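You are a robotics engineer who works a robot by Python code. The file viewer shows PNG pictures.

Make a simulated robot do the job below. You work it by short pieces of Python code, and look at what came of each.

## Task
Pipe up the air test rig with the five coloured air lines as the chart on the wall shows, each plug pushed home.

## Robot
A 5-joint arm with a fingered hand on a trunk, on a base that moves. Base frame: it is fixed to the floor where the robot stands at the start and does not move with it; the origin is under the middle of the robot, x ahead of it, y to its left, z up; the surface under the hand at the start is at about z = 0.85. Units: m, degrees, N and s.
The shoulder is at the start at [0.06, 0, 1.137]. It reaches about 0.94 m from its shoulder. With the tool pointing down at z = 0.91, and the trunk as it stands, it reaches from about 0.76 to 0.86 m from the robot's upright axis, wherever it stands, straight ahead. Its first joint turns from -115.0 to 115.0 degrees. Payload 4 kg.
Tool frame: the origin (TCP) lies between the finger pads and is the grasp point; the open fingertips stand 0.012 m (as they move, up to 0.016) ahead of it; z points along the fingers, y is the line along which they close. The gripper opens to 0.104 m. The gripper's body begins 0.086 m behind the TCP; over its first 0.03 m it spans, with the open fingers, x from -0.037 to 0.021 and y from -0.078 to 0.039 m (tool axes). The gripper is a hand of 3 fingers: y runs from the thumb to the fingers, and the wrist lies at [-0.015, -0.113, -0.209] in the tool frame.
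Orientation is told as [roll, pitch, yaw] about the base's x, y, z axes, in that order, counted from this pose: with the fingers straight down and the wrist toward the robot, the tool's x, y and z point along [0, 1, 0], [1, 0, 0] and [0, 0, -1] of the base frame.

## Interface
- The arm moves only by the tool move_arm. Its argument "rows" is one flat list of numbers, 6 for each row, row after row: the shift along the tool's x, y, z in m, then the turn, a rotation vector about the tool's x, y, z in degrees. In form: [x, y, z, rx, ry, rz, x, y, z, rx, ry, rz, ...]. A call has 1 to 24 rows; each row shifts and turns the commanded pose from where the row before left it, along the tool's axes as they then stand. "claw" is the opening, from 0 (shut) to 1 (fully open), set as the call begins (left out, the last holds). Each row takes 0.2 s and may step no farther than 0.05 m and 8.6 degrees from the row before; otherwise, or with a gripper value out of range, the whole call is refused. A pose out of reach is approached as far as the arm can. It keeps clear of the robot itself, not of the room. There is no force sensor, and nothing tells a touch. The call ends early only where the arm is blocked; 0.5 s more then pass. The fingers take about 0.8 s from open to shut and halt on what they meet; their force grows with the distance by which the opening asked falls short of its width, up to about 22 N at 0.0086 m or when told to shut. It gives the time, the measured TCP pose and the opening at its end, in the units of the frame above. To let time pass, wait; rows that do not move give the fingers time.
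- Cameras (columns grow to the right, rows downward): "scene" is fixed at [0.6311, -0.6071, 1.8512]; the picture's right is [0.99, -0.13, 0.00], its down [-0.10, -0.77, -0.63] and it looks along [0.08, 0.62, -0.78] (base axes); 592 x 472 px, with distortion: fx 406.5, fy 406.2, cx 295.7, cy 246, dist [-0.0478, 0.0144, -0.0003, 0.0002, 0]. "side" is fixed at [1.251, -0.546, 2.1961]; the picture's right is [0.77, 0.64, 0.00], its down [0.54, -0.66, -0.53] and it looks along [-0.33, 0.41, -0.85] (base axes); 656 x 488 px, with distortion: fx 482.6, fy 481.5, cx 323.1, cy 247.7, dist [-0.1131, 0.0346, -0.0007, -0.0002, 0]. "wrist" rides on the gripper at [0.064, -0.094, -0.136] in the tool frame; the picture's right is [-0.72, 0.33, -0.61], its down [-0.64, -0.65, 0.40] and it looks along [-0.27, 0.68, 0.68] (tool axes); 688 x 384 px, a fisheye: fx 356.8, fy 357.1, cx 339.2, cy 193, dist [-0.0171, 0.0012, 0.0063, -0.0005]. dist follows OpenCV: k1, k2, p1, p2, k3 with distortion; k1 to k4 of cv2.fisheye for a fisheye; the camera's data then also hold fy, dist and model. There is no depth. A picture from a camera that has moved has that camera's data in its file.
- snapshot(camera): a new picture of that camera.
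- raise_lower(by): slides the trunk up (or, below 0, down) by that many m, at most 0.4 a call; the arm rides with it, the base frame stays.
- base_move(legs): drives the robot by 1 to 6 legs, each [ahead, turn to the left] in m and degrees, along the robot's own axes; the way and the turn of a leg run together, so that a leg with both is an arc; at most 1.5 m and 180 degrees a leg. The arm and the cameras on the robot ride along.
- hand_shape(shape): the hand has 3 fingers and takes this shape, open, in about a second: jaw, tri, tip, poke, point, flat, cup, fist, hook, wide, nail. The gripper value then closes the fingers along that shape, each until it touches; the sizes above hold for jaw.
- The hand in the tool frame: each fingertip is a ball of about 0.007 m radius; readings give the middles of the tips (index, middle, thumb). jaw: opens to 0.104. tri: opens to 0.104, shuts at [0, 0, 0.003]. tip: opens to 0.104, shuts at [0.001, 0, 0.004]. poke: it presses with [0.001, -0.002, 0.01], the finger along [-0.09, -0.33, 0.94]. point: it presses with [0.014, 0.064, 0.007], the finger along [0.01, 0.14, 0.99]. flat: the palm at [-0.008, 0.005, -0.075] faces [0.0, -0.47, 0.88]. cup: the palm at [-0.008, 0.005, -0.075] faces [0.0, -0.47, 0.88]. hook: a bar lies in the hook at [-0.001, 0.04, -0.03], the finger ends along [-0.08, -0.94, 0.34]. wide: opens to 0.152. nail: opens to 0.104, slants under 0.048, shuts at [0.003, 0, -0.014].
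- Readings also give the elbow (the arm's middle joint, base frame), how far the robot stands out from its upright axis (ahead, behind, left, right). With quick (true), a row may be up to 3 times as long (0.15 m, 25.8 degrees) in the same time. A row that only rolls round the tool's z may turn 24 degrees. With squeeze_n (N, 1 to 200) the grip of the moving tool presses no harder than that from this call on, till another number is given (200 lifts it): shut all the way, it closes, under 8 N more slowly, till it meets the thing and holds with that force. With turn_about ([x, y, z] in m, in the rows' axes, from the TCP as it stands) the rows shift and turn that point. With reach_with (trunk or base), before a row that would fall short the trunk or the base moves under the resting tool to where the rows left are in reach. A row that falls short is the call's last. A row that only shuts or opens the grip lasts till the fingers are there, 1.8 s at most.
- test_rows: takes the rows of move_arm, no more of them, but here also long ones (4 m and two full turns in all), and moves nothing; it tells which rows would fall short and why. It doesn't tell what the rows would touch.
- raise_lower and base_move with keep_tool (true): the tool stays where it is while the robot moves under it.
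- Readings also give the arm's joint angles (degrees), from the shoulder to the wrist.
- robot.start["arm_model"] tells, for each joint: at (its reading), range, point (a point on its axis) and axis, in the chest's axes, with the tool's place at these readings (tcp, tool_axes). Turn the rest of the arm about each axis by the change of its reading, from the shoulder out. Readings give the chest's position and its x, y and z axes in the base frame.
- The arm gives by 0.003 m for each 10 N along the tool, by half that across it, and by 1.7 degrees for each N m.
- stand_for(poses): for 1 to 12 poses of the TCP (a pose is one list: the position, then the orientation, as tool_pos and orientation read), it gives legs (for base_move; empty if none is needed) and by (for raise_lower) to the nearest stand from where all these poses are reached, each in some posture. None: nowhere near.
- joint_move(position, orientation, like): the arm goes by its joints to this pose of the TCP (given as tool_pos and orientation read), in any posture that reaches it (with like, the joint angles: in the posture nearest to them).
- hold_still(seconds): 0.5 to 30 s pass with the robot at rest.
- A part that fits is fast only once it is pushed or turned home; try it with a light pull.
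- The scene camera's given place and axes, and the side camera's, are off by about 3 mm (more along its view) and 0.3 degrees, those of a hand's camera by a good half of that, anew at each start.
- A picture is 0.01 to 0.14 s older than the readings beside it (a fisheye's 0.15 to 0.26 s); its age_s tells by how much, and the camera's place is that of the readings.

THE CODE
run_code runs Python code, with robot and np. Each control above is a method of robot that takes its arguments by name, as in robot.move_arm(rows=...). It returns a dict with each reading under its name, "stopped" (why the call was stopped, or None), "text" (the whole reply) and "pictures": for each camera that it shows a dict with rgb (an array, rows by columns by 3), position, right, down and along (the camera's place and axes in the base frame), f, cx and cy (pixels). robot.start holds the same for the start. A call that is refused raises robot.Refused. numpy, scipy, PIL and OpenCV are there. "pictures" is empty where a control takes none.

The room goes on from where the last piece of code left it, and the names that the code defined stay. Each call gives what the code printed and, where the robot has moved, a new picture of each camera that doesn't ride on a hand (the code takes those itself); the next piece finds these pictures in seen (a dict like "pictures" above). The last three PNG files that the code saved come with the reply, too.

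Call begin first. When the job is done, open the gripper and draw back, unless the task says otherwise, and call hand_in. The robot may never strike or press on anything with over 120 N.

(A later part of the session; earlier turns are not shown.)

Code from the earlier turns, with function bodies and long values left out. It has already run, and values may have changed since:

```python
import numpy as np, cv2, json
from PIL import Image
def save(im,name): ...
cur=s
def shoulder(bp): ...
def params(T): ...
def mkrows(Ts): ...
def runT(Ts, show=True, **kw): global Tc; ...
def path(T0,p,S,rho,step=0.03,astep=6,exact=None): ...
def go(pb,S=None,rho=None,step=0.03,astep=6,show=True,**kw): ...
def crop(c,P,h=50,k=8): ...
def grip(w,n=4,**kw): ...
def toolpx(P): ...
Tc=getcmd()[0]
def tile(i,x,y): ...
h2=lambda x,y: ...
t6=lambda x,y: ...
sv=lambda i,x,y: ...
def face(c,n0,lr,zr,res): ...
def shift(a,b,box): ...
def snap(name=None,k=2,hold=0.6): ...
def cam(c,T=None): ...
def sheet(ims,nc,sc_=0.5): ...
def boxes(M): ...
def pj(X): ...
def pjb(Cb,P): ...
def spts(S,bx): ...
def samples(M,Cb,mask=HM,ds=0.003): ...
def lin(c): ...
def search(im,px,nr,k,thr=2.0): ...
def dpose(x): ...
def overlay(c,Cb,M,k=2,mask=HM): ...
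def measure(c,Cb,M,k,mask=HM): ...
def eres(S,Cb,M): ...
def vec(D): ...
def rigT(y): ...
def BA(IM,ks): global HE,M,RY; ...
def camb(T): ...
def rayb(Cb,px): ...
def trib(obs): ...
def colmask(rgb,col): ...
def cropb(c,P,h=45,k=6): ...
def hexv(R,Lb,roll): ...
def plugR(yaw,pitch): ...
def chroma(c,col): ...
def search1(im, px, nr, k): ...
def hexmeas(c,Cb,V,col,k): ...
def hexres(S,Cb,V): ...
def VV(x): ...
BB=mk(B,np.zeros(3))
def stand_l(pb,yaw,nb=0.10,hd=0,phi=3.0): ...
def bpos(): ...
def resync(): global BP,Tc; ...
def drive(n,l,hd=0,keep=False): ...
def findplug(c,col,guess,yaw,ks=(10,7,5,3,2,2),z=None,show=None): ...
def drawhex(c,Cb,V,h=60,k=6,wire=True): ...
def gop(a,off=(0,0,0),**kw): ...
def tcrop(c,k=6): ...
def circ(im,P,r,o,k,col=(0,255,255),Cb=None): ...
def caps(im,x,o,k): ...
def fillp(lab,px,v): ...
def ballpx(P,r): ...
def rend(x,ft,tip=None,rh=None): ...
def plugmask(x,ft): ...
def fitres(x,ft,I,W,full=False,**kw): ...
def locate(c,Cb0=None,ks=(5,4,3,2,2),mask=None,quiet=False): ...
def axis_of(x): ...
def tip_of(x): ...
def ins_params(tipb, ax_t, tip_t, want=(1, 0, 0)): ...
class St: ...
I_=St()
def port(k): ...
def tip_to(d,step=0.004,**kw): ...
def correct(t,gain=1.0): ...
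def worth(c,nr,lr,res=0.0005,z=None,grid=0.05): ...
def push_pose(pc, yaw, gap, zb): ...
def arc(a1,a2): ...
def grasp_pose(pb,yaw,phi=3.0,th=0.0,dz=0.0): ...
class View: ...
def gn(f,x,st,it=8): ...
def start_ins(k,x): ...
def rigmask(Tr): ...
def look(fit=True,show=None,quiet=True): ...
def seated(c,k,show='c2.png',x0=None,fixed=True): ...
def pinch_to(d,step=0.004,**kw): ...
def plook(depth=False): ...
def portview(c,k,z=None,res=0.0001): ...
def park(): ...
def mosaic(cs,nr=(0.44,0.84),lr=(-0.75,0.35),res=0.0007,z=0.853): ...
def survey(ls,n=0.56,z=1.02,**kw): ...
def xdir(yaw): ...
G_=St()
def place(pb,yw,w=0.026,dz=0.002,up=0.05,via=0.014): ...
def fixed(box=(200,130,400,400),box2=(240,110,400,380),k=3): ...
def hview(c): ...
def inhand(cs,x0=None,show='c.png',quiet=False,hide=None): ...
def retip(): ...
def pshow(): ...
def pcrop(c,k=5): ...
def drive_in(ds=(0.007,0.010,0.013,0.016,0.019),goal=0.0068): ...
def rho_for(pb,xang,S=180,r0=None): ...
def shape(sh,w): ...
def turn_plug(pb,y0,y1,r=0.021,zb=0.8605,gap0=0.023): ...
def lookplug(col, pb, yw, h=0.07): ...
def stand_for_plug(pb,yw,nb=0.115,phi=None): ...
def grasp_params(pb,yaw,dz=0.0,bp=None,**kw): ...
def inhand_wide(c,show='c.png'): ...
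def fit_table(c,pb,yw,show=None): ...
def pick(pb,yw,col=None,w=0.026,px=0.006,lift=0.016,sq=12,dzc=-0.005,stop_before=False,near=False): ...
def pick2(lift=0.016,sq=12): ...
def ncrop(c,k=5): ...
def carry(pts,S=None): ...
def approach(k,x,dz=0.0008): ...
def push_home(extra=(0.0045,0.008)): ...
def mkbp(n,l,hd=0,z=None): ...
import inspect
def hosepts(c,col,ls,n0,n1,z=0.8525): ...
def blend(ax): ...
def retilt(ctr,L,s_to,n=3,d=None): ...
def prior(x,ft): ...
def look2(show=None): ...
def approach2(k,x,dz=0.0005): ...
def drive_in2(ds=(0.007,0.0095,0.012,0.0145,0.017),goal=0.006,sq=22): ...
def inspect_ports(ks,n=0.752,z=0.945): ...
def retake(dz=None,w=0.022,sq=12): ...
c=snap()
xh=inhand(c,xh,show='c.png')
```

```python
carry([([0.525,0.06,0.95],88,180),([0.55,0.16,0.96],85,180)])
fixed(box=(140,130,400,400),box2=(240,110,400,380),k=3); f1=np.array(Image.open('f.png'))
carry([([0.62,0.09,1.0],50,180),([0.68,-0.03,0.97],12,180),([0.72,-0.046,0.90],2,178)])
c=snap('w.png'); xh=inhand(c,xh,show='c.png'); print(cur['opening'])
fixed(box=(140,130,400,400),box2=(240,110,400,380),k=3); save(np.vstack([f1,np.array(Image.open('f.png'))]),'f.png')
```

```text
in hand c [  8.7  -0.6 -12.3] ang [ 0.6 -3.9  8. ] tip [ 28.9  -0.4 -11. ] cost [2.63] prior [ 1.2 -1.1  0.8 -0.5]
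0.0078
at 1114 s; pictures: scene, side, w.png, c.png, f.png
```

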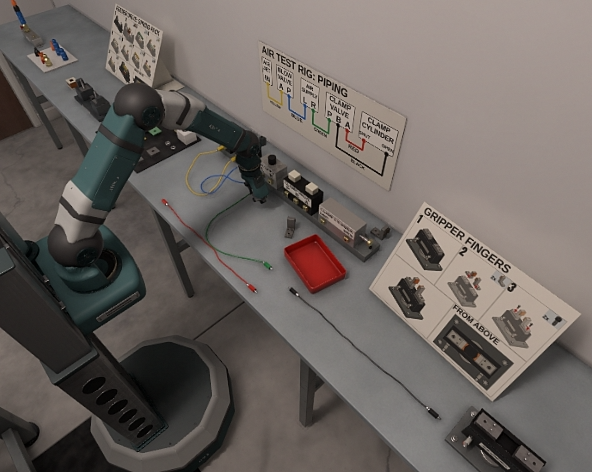

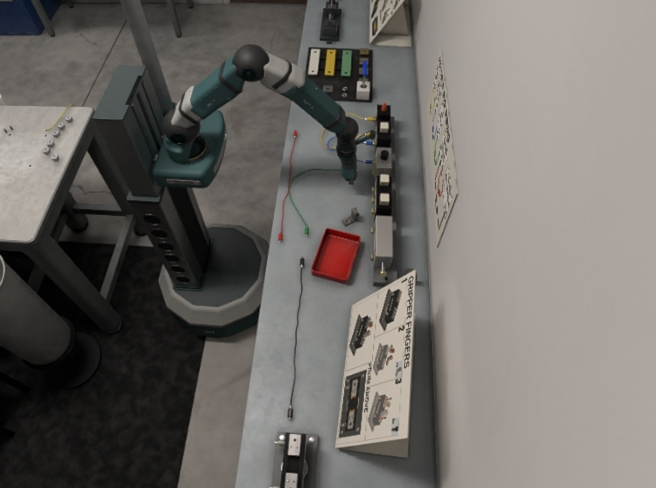

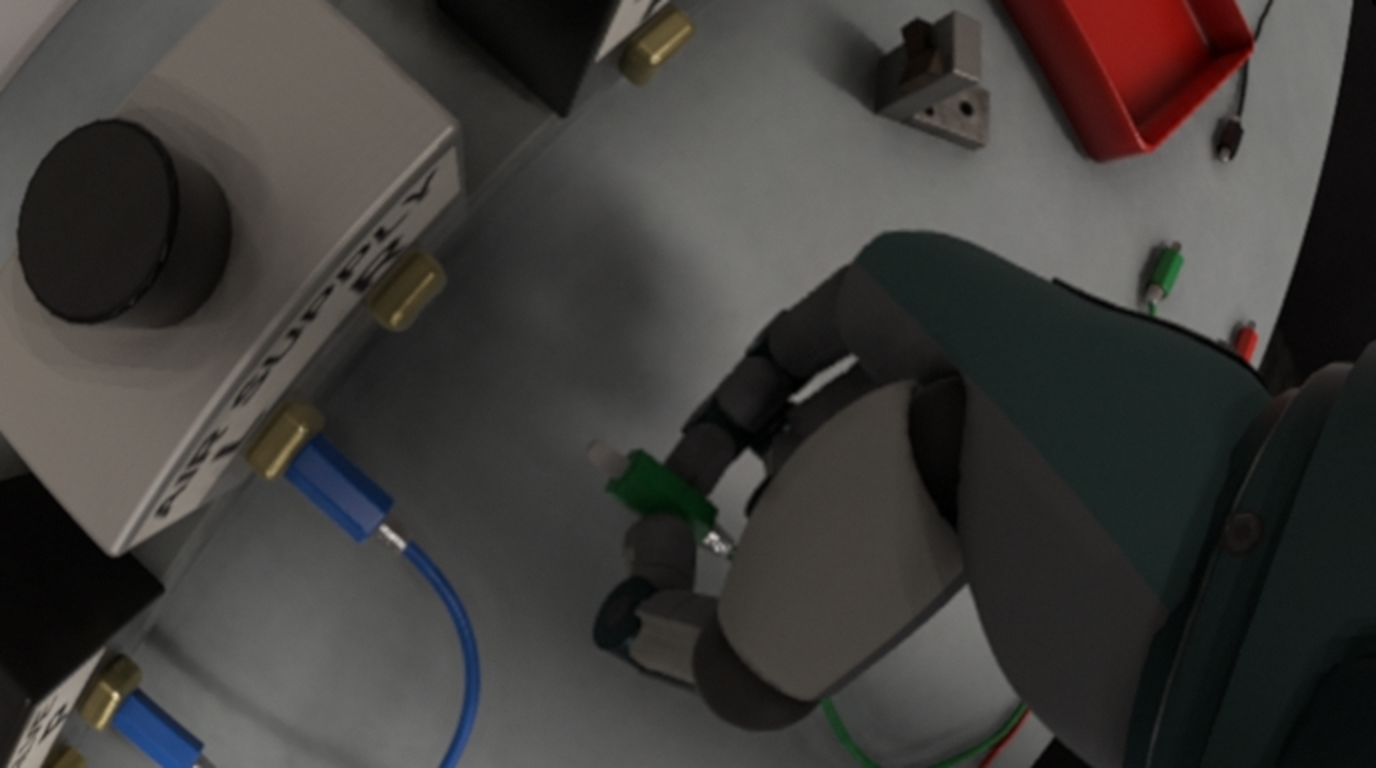

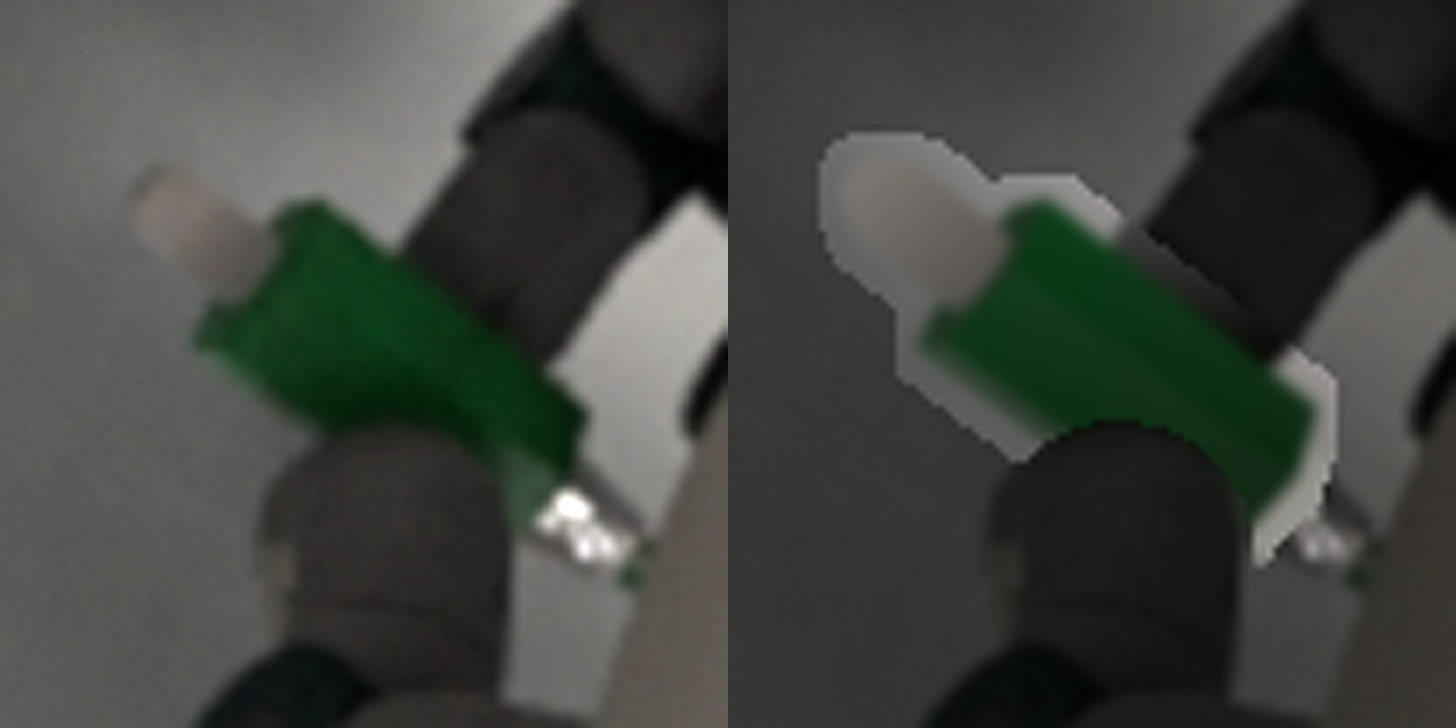

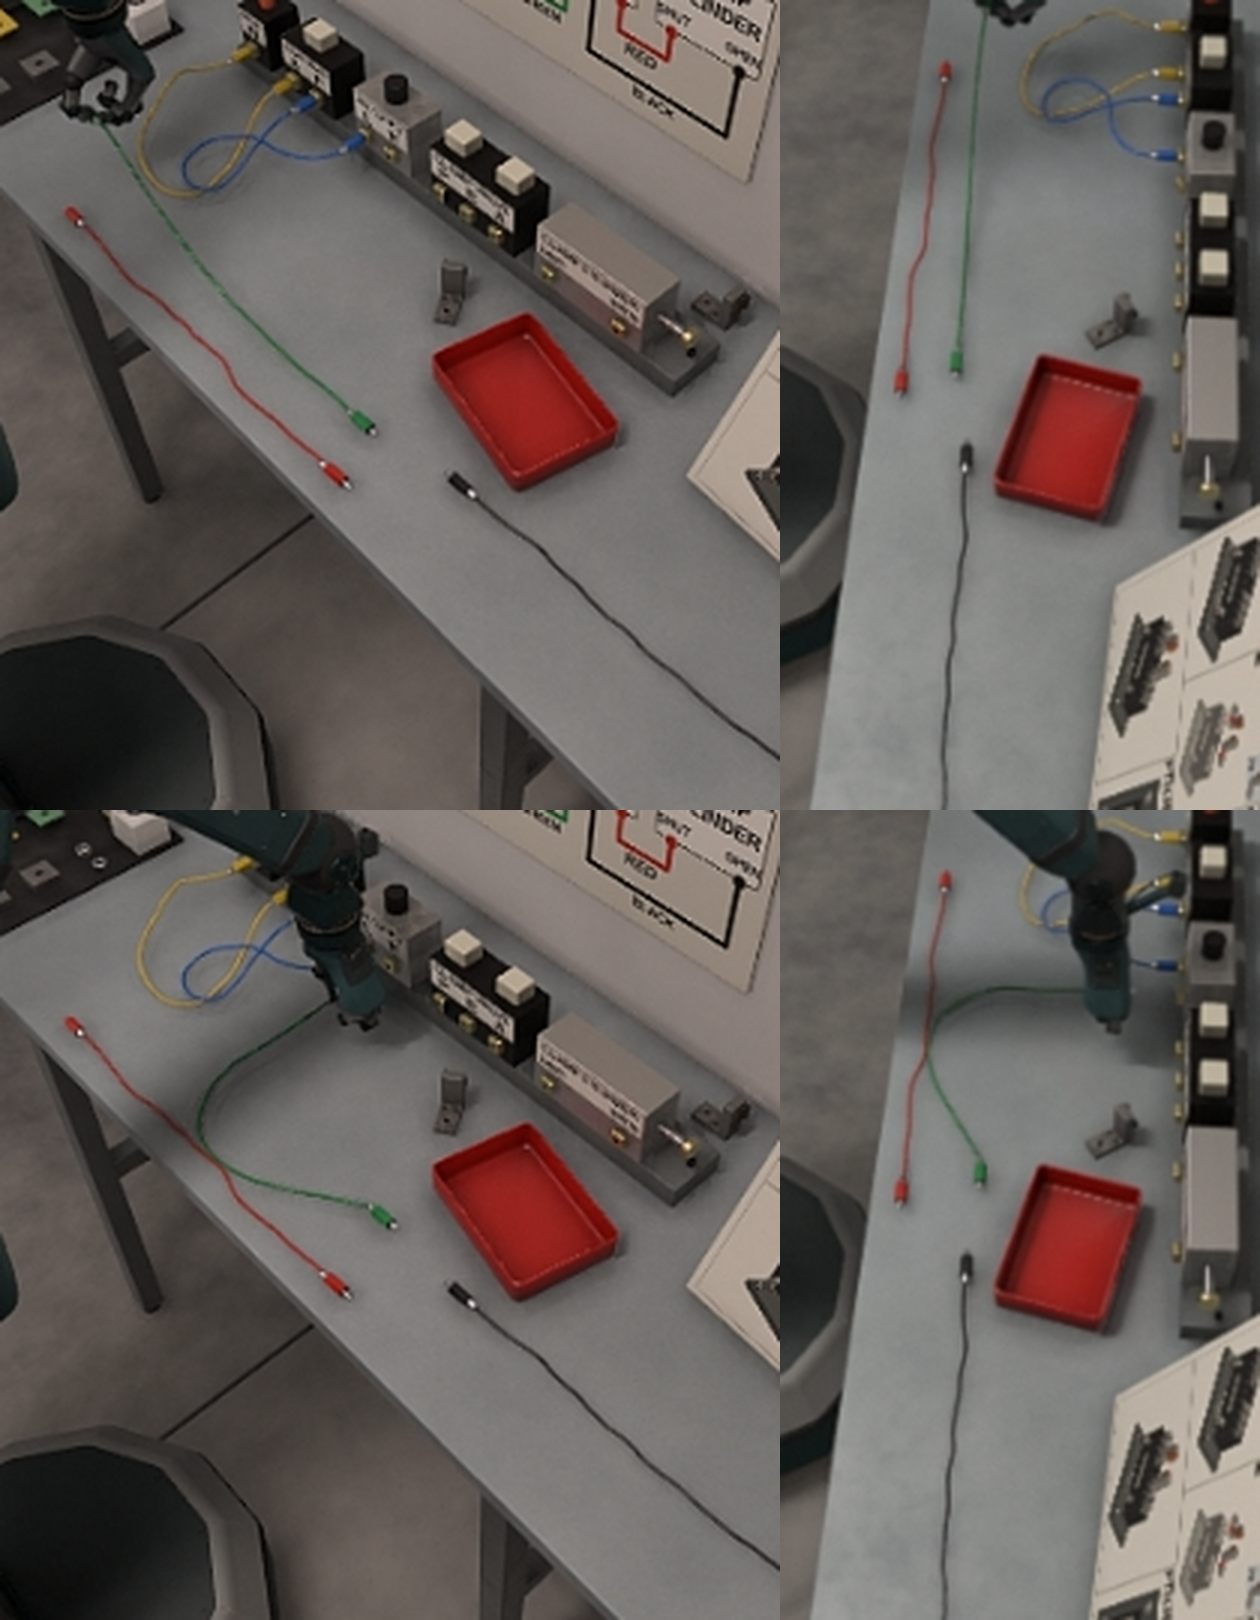

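```python
ok=approach2('R',xh,dz=0.0012); print(ok)
if ok:
    tip_to(0.001,0.003); look2(); tip_to(0.004,0.002); look2('c2.png')
pshow()
```

```text
end joints (array([-2.9605, 49.8627, 80.9074, 45.7166, 94.568 ]), np.float64(0.5763114624444265)) (np.float64(176.48675299059903), np.float64(94.56795045725121))
cmd -26.0 rigid [-26.1   0.3   2.1] tip [-26.2   2.2   3. ] ctr [-46.3   0.8   2.4] yaw,pitch [3.8 1.5] hand [  8.7  -1.1 -12.3] [-3.7 -5. ] open 0.0073
cmd -15.0 rigid [-14.4   0.2   0.9] tip [-14.5   2.1   1.8] ctr [-34.6   0.8   1.2] yaw,pitch [3.9 1.7] hand [  8.7  -1.1 -12.3] [-3.7 -5. ] open 0.0071
cmd -6.5 rigid [-7.3 -0.7  0.1] tip [-6.9 -0.5  1.1] ctr [-27.1  -1.3   0.2] yaw,pitch [2.2 2.6] hand [  9.2  -1.1 -12.5] [-3.  -3.3] open 0.0071
cmd -6.5 rigid [-6.  1.  2.] tip [-5.2  0.7  2.1] ctr [-25.4   0.3   1.9] yaw,pitch [1.  0.6] hand [  9.6  -0.9 -12.4] [-0.7 -4.1] open 0.0071
cmd -6.5 rigid [-7.   0.8  0.7] tip [-6.1  0.4  0.8] ctr [-26.3   0.    0.6] yaw,pitch [0.9 0.6] hand [  9.6  -0.9 -12.4] [-0.7 -4.1] open 0.0071
True
cmd 1.0 rigid [0.3 0.1 0.5] tip [0.8 0.2 0.8] ctr [-19.4  -0.4   0.7] yaw,pitch [1.8 0.1] hand [  9.3  -1.2 -12.7] [-1.1 -5. ] open 0.0075
cmd 4.0 rigid [1.6 0.  0.6] tip [1.8 0.3 0.5] ctr [-18.4  -0.5   0.7] yaw,pitch [ 2.5 -0.4] hand [  9.   -1.1 -12.5] [-1.4 -5.7] open 0.0076
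at 1133 s; pictures: scene, side, c2.png, c.png
```

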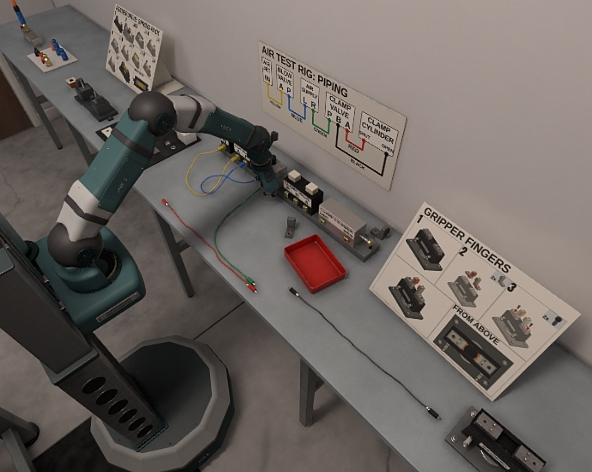

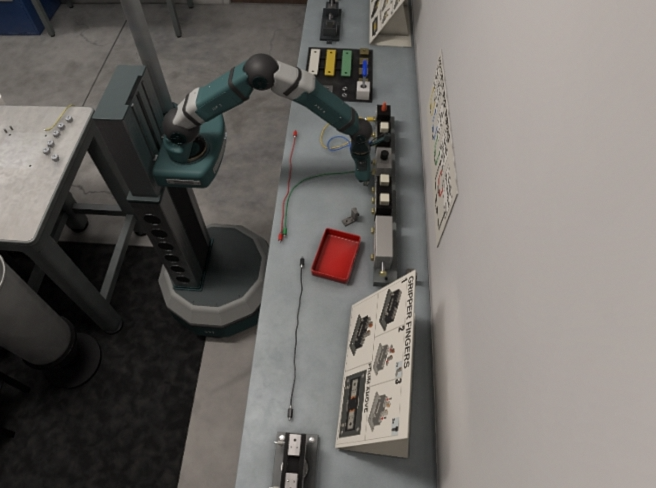

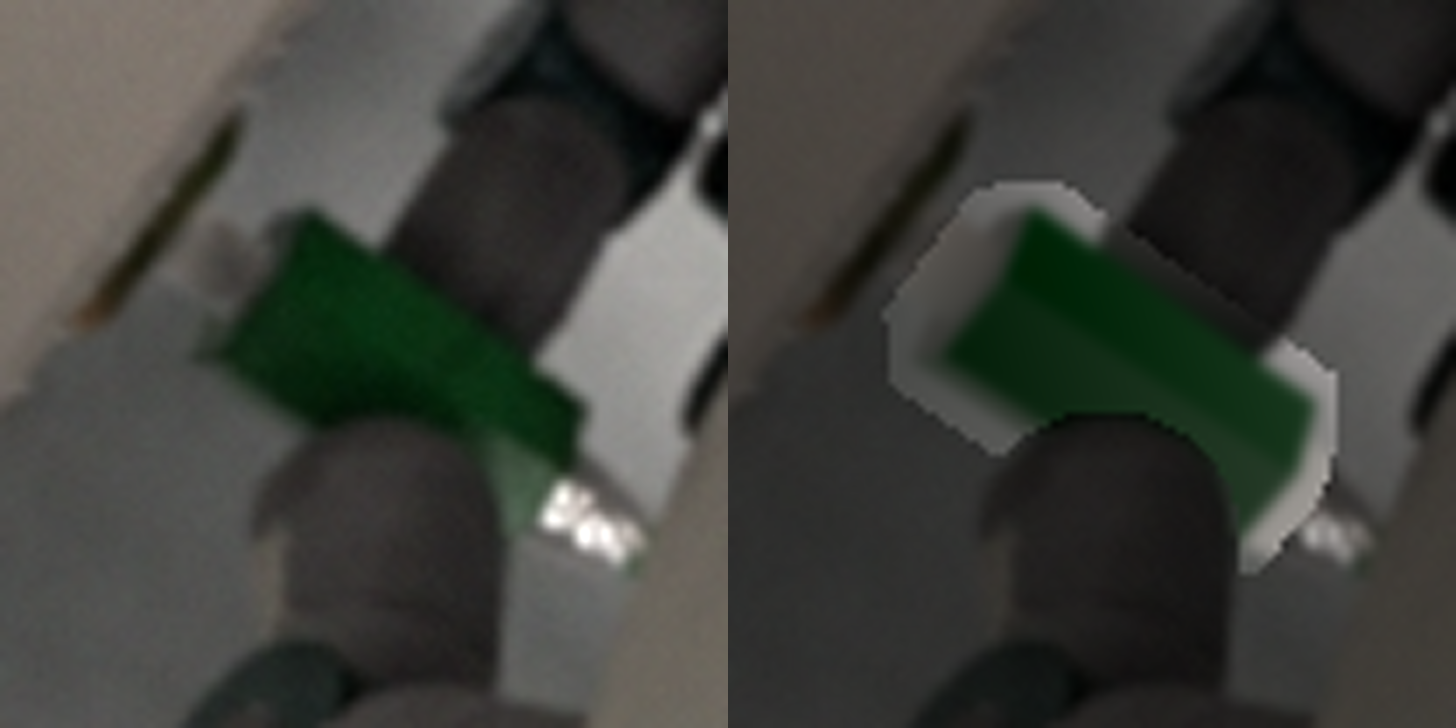

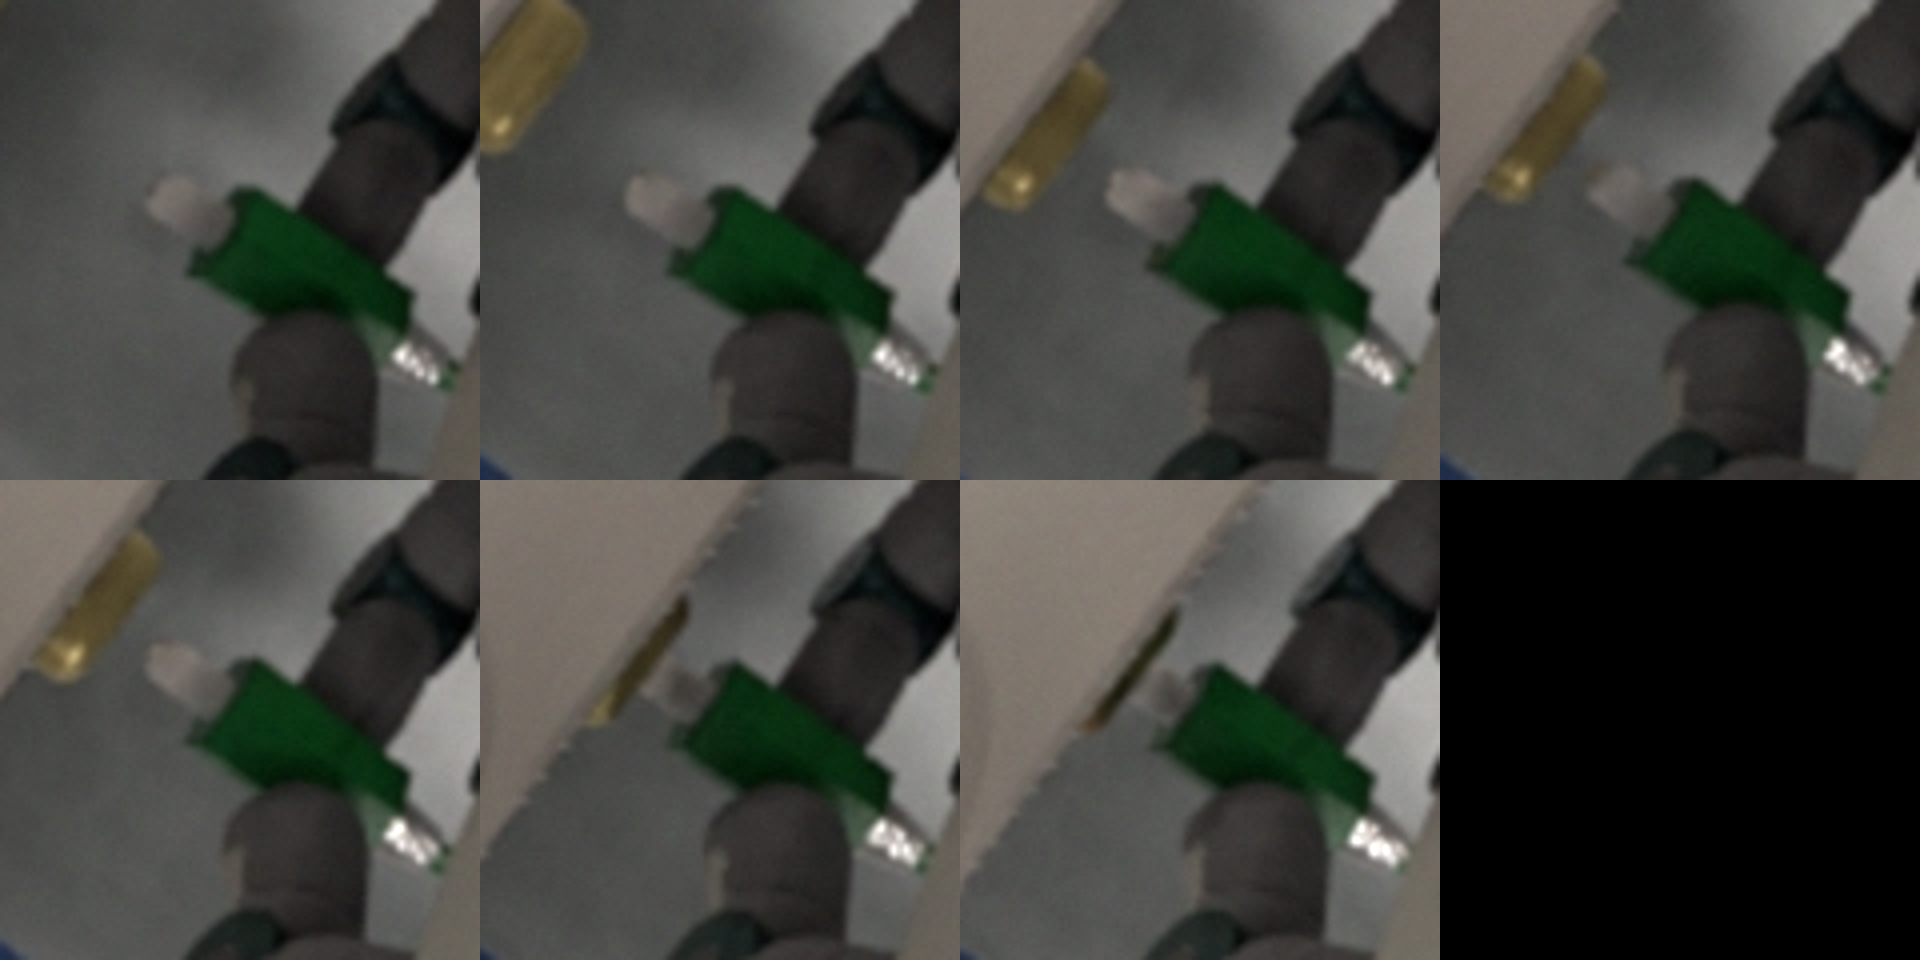

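```python
I_.off[2]+=0.0006
drive_in2((0.007,0.0095,0.012,0.0145)); pshow()
```

```text
cmd 7.0 rigid [3.3 0.3 0.6] tip [3.1 0.2 1.1] ctr [-17.   -0.6   1.4] yaw,pitch [ 2.3 -0.9] hand [  8.6  -1.2 -13.3] [-1. -6.] open 0.0069
cmd 9.5 rigid [4.5 0.2 0.8] tip [3.8 0.  0.6] ctr [-16.4  -0.6   0.8] yaw,pitch [ 1.8 -0.5] hand [  8.   -0.8 -12.7] [-1.  -5.5] open 0.0069
cmd 12.0 rigid [8.1 1.  0.4] tip [7.7 0.5 0.5] ctr [-12.5   0.1   0.8] yaw,pitch [ 1.2 -1. ] hand [  8.3  -1.  -13.1] [-0.1 -5.6] open 0.0069
at 1137 s; pictures: scene, side, c.png
```

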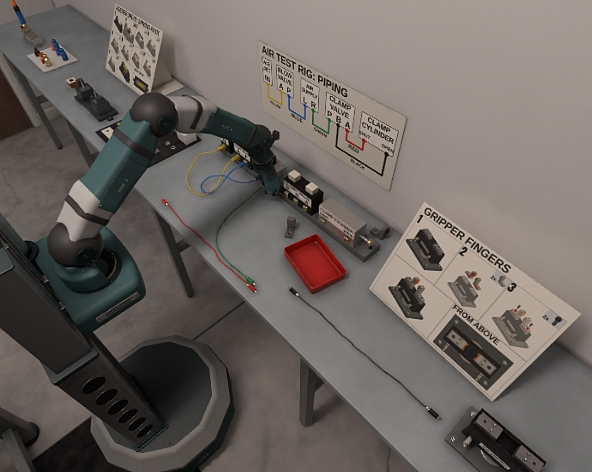

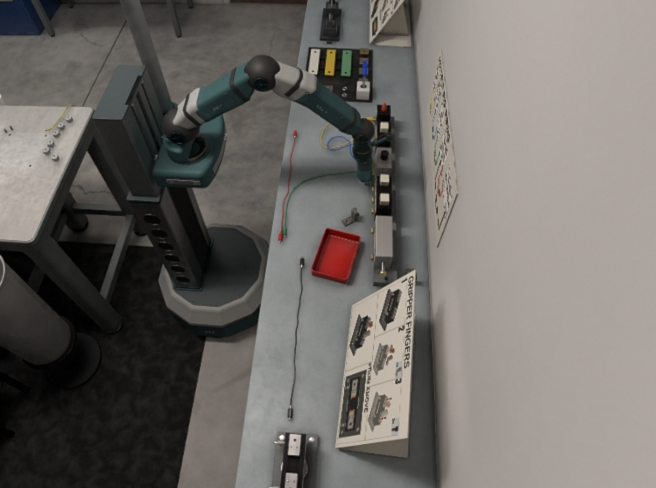

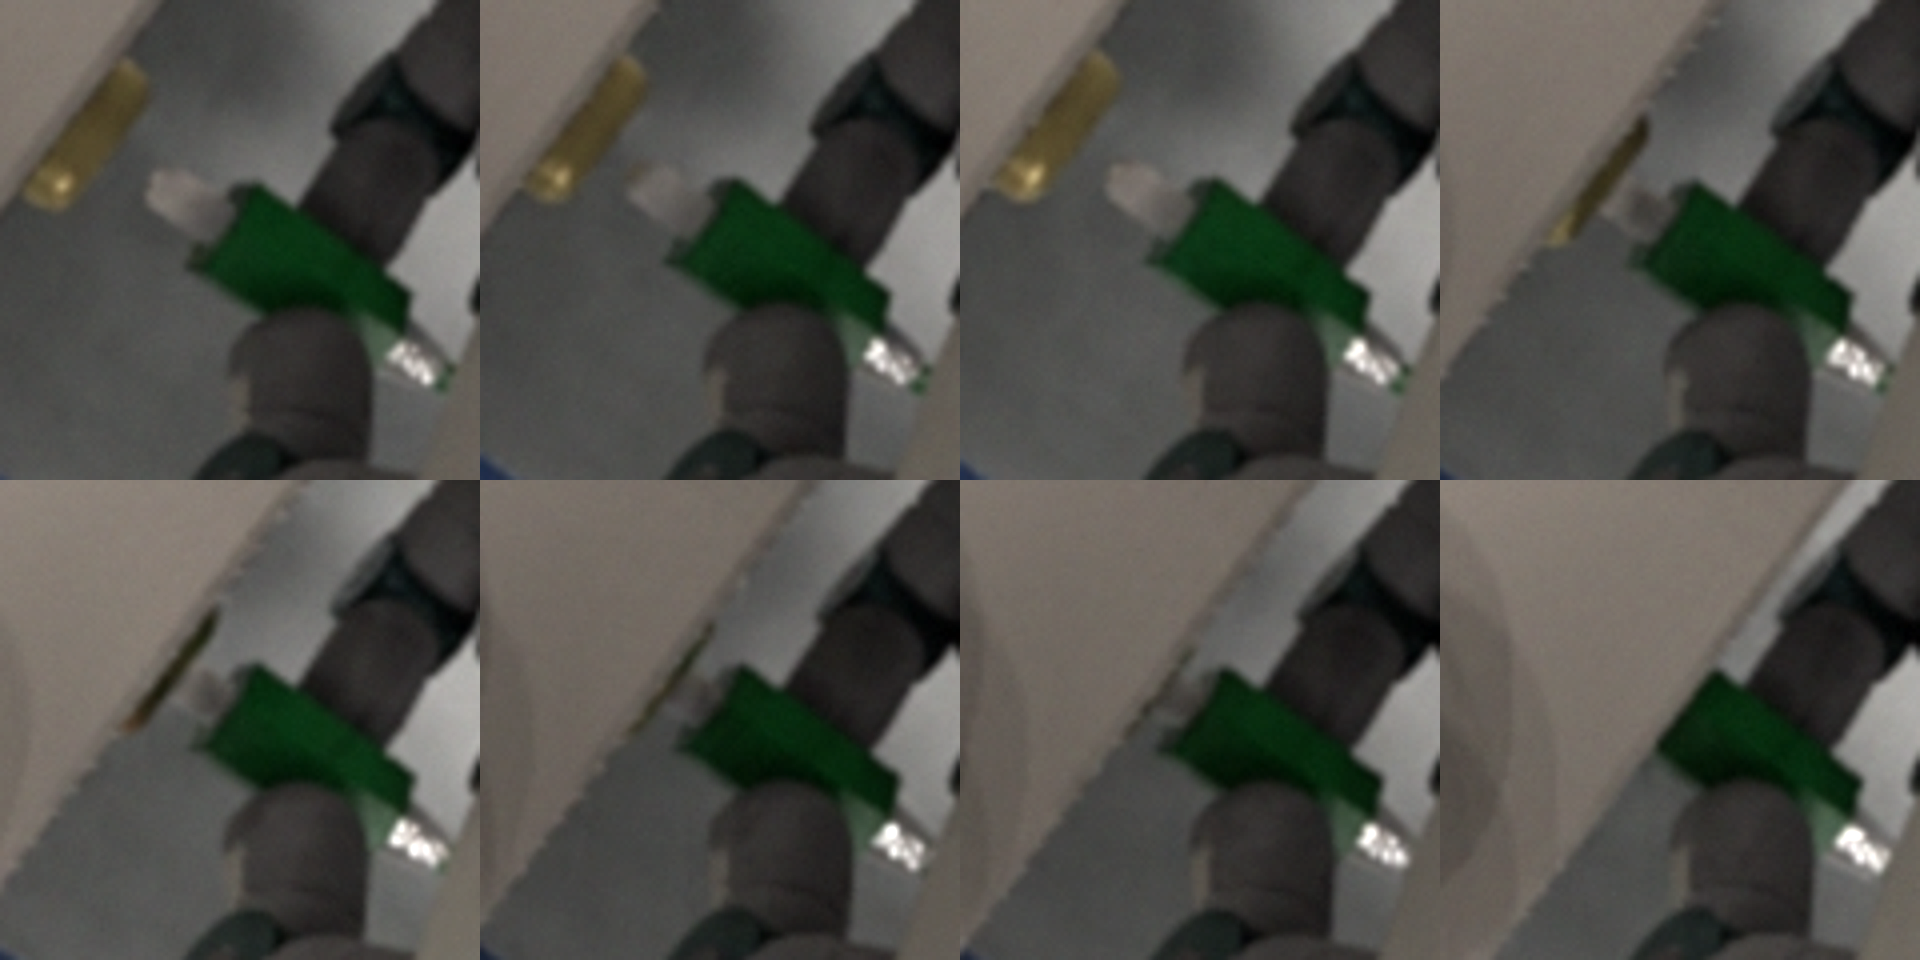

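```python
push_home()
p=[0.68,-0.06,1.02]; go(p,178,rho_for(p,0,178,params(Tc)[2]),show=False)
cs=survey([-0.12,-0.27],n=0.50,z=1.0,lr=(-0.45,0.0),nr=(0.45,0.80),res=0.0004)
```

```text
open 0.0221 [[0.0026, 0.0178, -0.0138], [-0.0088, -0.0047, -0.0476], [0.0028, -0.0195, -0.0149]]
cmd -36.8 pinch-port [-37.7   2.1   0.8] open 0.0221 ft [  2.6  17.8 -13.8   2.8 -19.5 -14.9]
R depth [ 7.3 -0.   0. ] [ -0.3  -0.9 -15.6] [np.float64(7.3), np.float64(7.2), np.float64(7.3), np.float64(7.3)]
cmd -31.8 pinch-port [-32.   -0.4   0.7] open 0.0221 ft [  2.6  17.8 -13.8   2.8 -19.5 -14.9]
open 0.0 [[0.0045, 0.0045, -0.0133], [-0.0096, -0.0033, -0.059], [0.0033, -0.0101, -0.015]]
cmd -27.3 pinch-port [-30.5  -0.6   0.9] open 0.0 ft [  4.2   4.9 -12.4   1.1 -10.  -14.5]
R depth [ 7.6 -0.   0. ] [-3.9 -0.4 41.6] [np.float64(7.4), np.float64(7.5), np.float64(7.4), np.float64(7.6)]
cmd -23.8 pinch-port [-29.6  -0.6   0.7] open 0.0 ft [  4.2   4.9 -12.4  -0.3  -9.5 -15.7]
R depth [ 7.6 -0.1 -0. ] [-3.8 -1.1 40.4] [np.float64(7.5), np.float64(7.4), np.float64(7.6), np.float64(7.6)]
open 0.0227 [[0.0022, 0.0193, -0.0138], [-0.0091, -0.004, -0.0472], [0.0014, -0.0194, -0.0152]]
R depth [7.5 0.1 0.1] [-2.6 -0.8 44. ] [np.float64(7.4), np.float64(7.5), np.float64(7.4), np.float64(7.4)]
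R depth [7.1 0.1 0. ] [-2.6 -0.3 44.3] [np.float64(7.1), np.float64(7.1), np.float64(7.1), np.float64(7.1)]
at 1160 s; pictures: scene, side, c2.png, c.png, m.png
```

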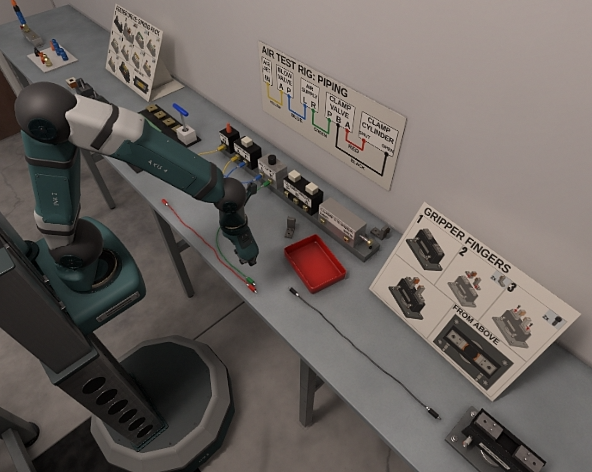

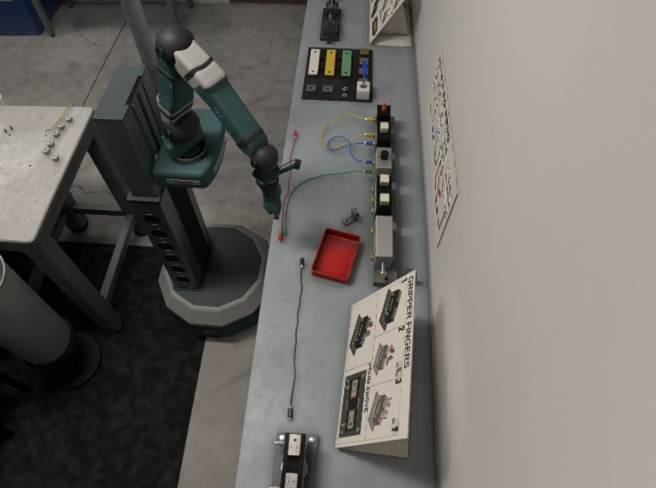

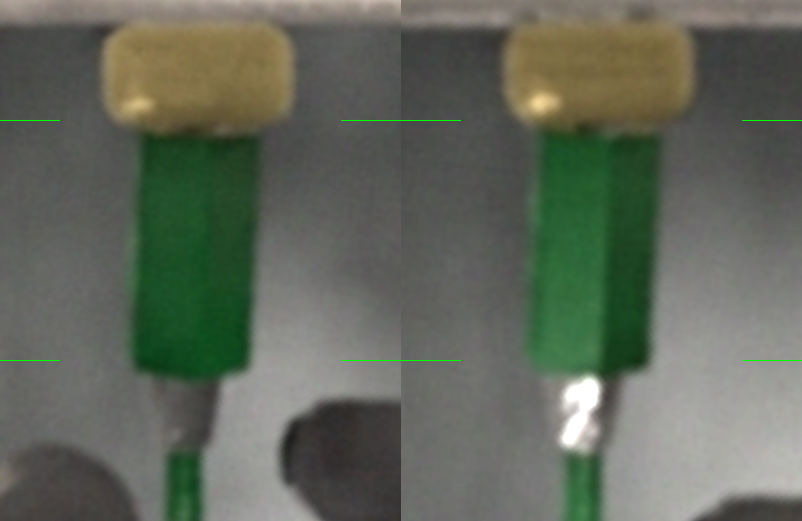

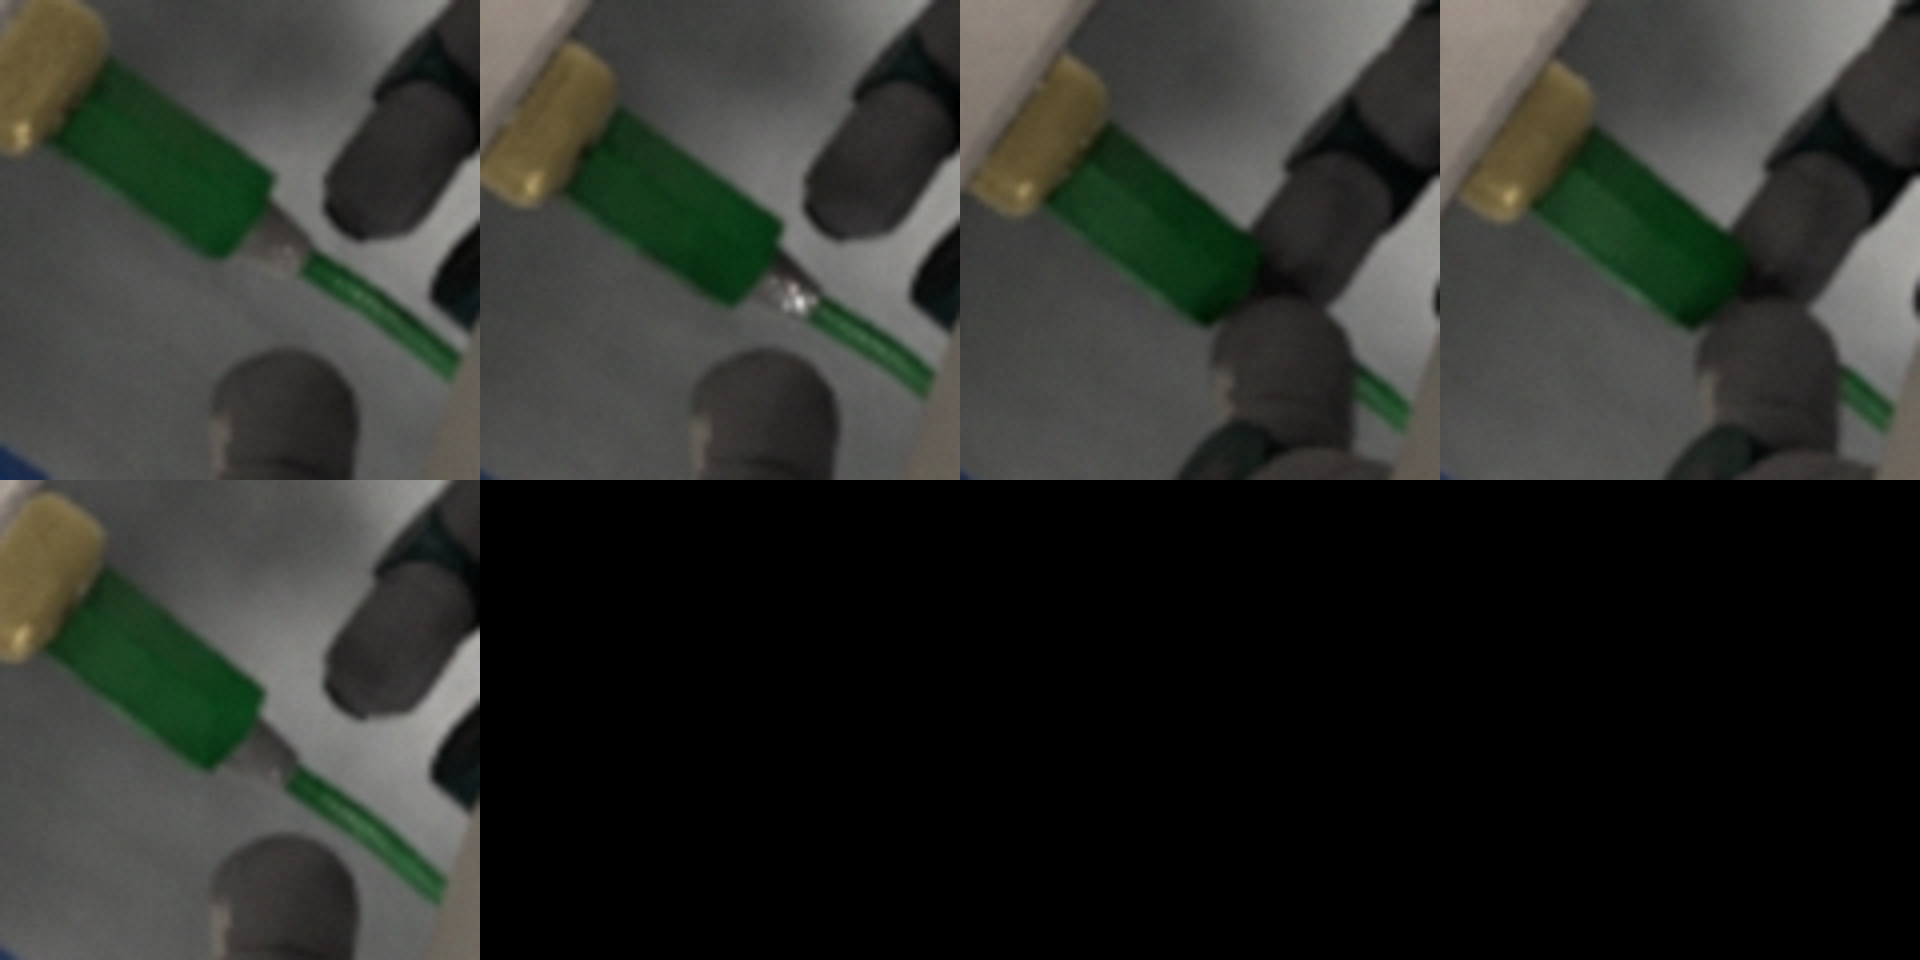

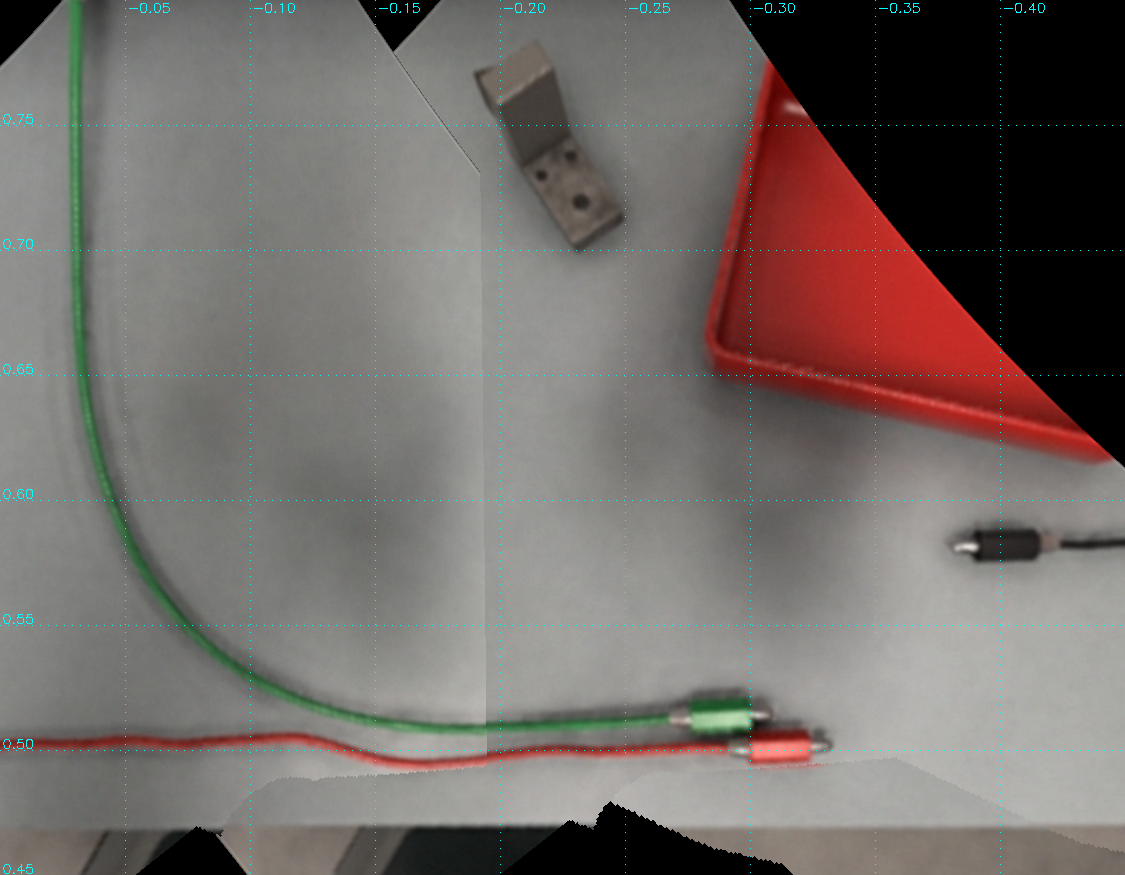

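```python
p=[0.66,-0.21,0.96]; go([0.6,-0.22,1.0],180,show=False); go(p,165,rho_for(p,0,165,params(Tc)[2]),show=False); cA_=snap(); locate(cA_,quiet=True)
p=[0.70,-0.10,0.97]; go(p,178,rho_for(p,0,178,params(Tc)[2]),show=False); cB_=snap(); locate(cB_,quiet=True)
def zoom(c,P,r=50,k=8):
    u=pjb(c['Cb'],np.array(P,float)); x0,y0=int(u[0]-r),int(u[1]-r); im=Image.fromarray(c['rgb']).crop((x0,y0,x0+2*r,y0+2*r)).resize((2*r*k,2*r*k),Image.BICUBIC); im=np.clip(np.array(im)*1.8,0,255).astype(np.uint8)
    for g in range(0,2*r,10):
        im[g*k,::6]=(0,255,255); im[::6,g*k]=(0,255,255); cv2.putText(im,str(x0+g),(g*k+2,12),0,0.4,(0,255,255),1); cv2.putText(im,str(y0+g),(2,g*k+12),0,0.4,(0,255,255),1)
    return im
save(np.hstack([zoom(cA_,[0.735,-0.22,0.875]),zoom(cB_,[0.735,-0.22,0.875])]),'c.png'); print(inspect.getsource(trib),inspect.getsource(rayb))
```

```text
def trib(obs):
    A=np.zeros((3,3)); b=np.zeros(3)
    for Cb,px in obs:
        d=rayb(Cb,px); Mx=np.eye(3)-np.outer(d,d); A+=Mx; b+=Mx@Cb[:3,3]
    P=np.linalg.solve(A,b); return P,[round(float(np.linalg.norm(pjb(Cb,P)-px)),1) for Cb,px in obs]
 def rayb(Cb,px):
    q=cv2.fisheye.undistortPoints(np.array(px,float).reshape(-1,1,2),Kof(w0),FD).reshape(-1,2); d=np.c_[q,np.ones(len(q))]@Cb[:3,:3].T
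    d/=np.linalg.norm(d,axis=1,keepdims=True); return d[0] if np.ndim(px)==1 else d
at 1166 s; pictures: scene, side, c.png
```

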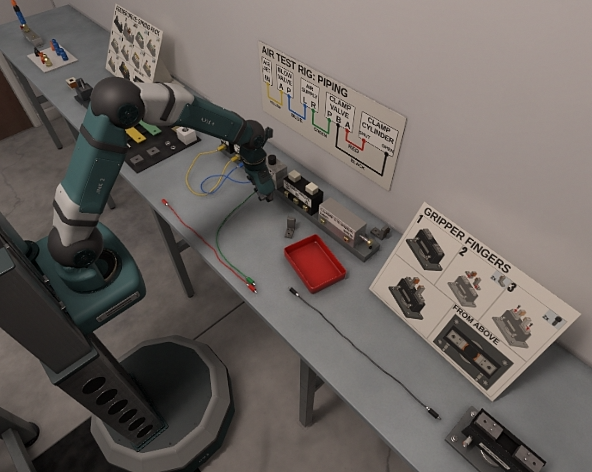

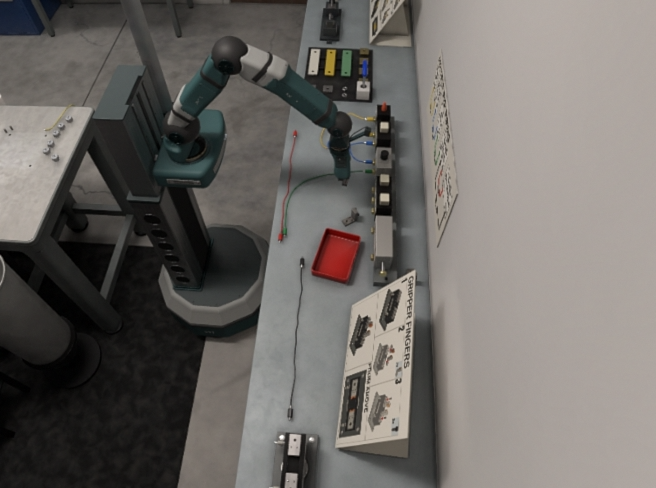

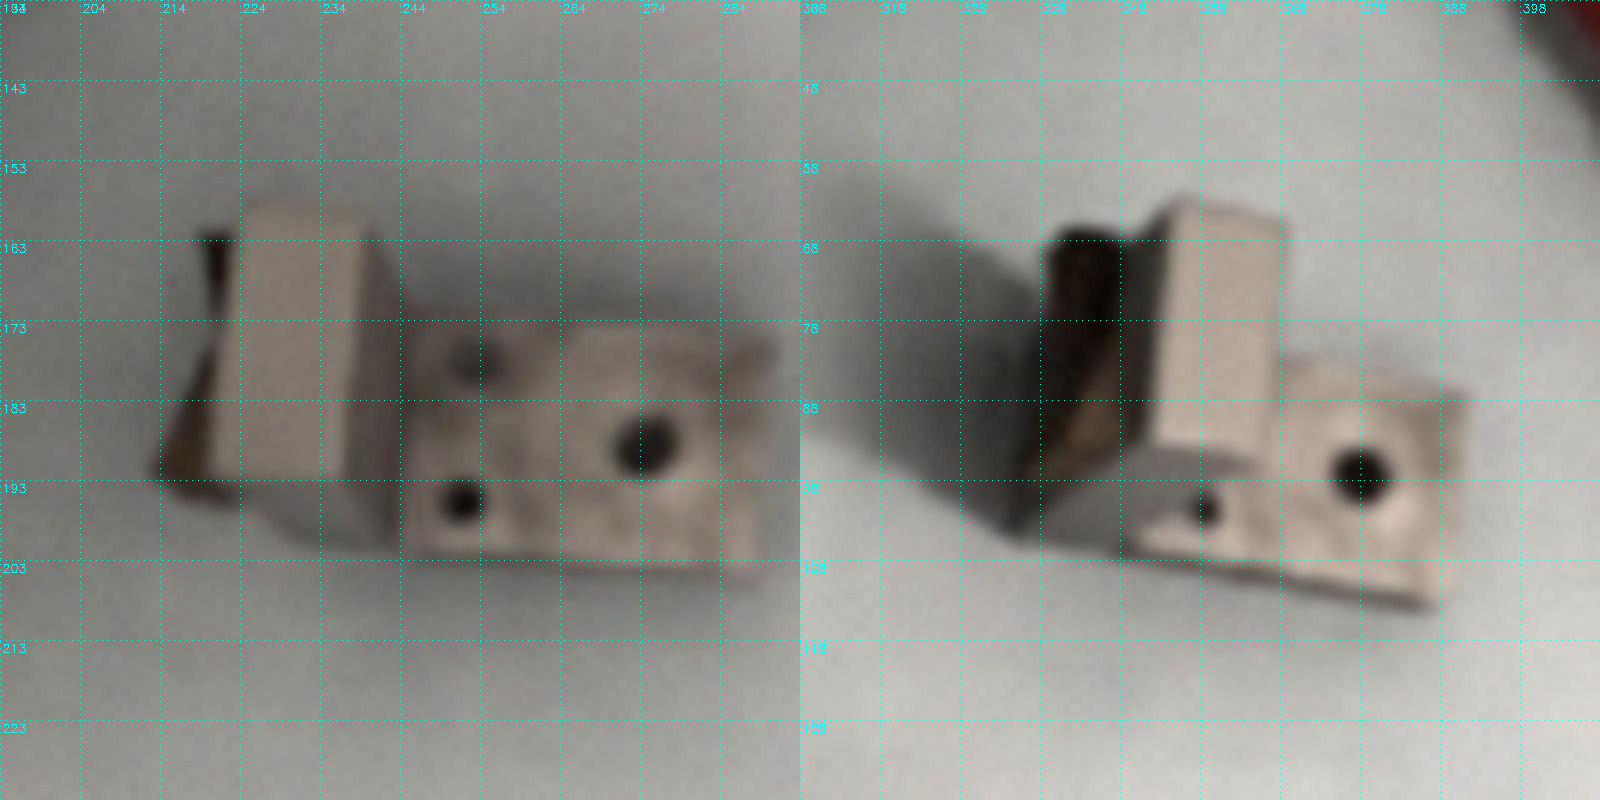

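```python
A=lambda x,y:(194+x/8-0.5,133+y/8-0.5); B=lambda x,y:(308+(x-800)/8-0.5,38+y/8-0.5)
pts={'top far right':(A(237,205),B(1172,198)),'top near right':(A(368,210),B(1288,222)),'top near left':(A(340,480),B(1268,465)),'top far left':(A(210,475),B(1148,440)),'big hole':(A(645,445),B(1361,476)),'small hole':(A(463,503),B(1205,510)),'foot right':(A(778,338),B(1472,395)),'foot left':(A(760,575),B(1440,600))}
for k,(a_,b_) in pts.items(): print(k,*trib([(cA_['Cb'],np.array(a_)),(cB_['Cb'],np.array(b_))]))
```

```text
top far right [ 0.753  -0.2222  0.8998] [0.0, 0.0]
top near right [ 0.7437 -0.229   0.8992] [0.2, 0.2]
top near left [ 0.7303 -0.2096  0.8994] [0.5, 0.5]
top far left [ 0.7397 -0.2031  0.8993] [0.0, 0.0]
big hole [ 0.7167 -0.2328  0.8603] [0.1, 0.1]
small hole [ 0.727  -0.217   0.8613] [0.1, 0.1]
foot right [ 0.7132 -0.2494  0.86  ] [0.1, 0.1]
foot left [ 0.7003 -0.2305  0.856 ] [0.2, 0.2]
at 1166 s; pictures: none, as the robot has not moved
```

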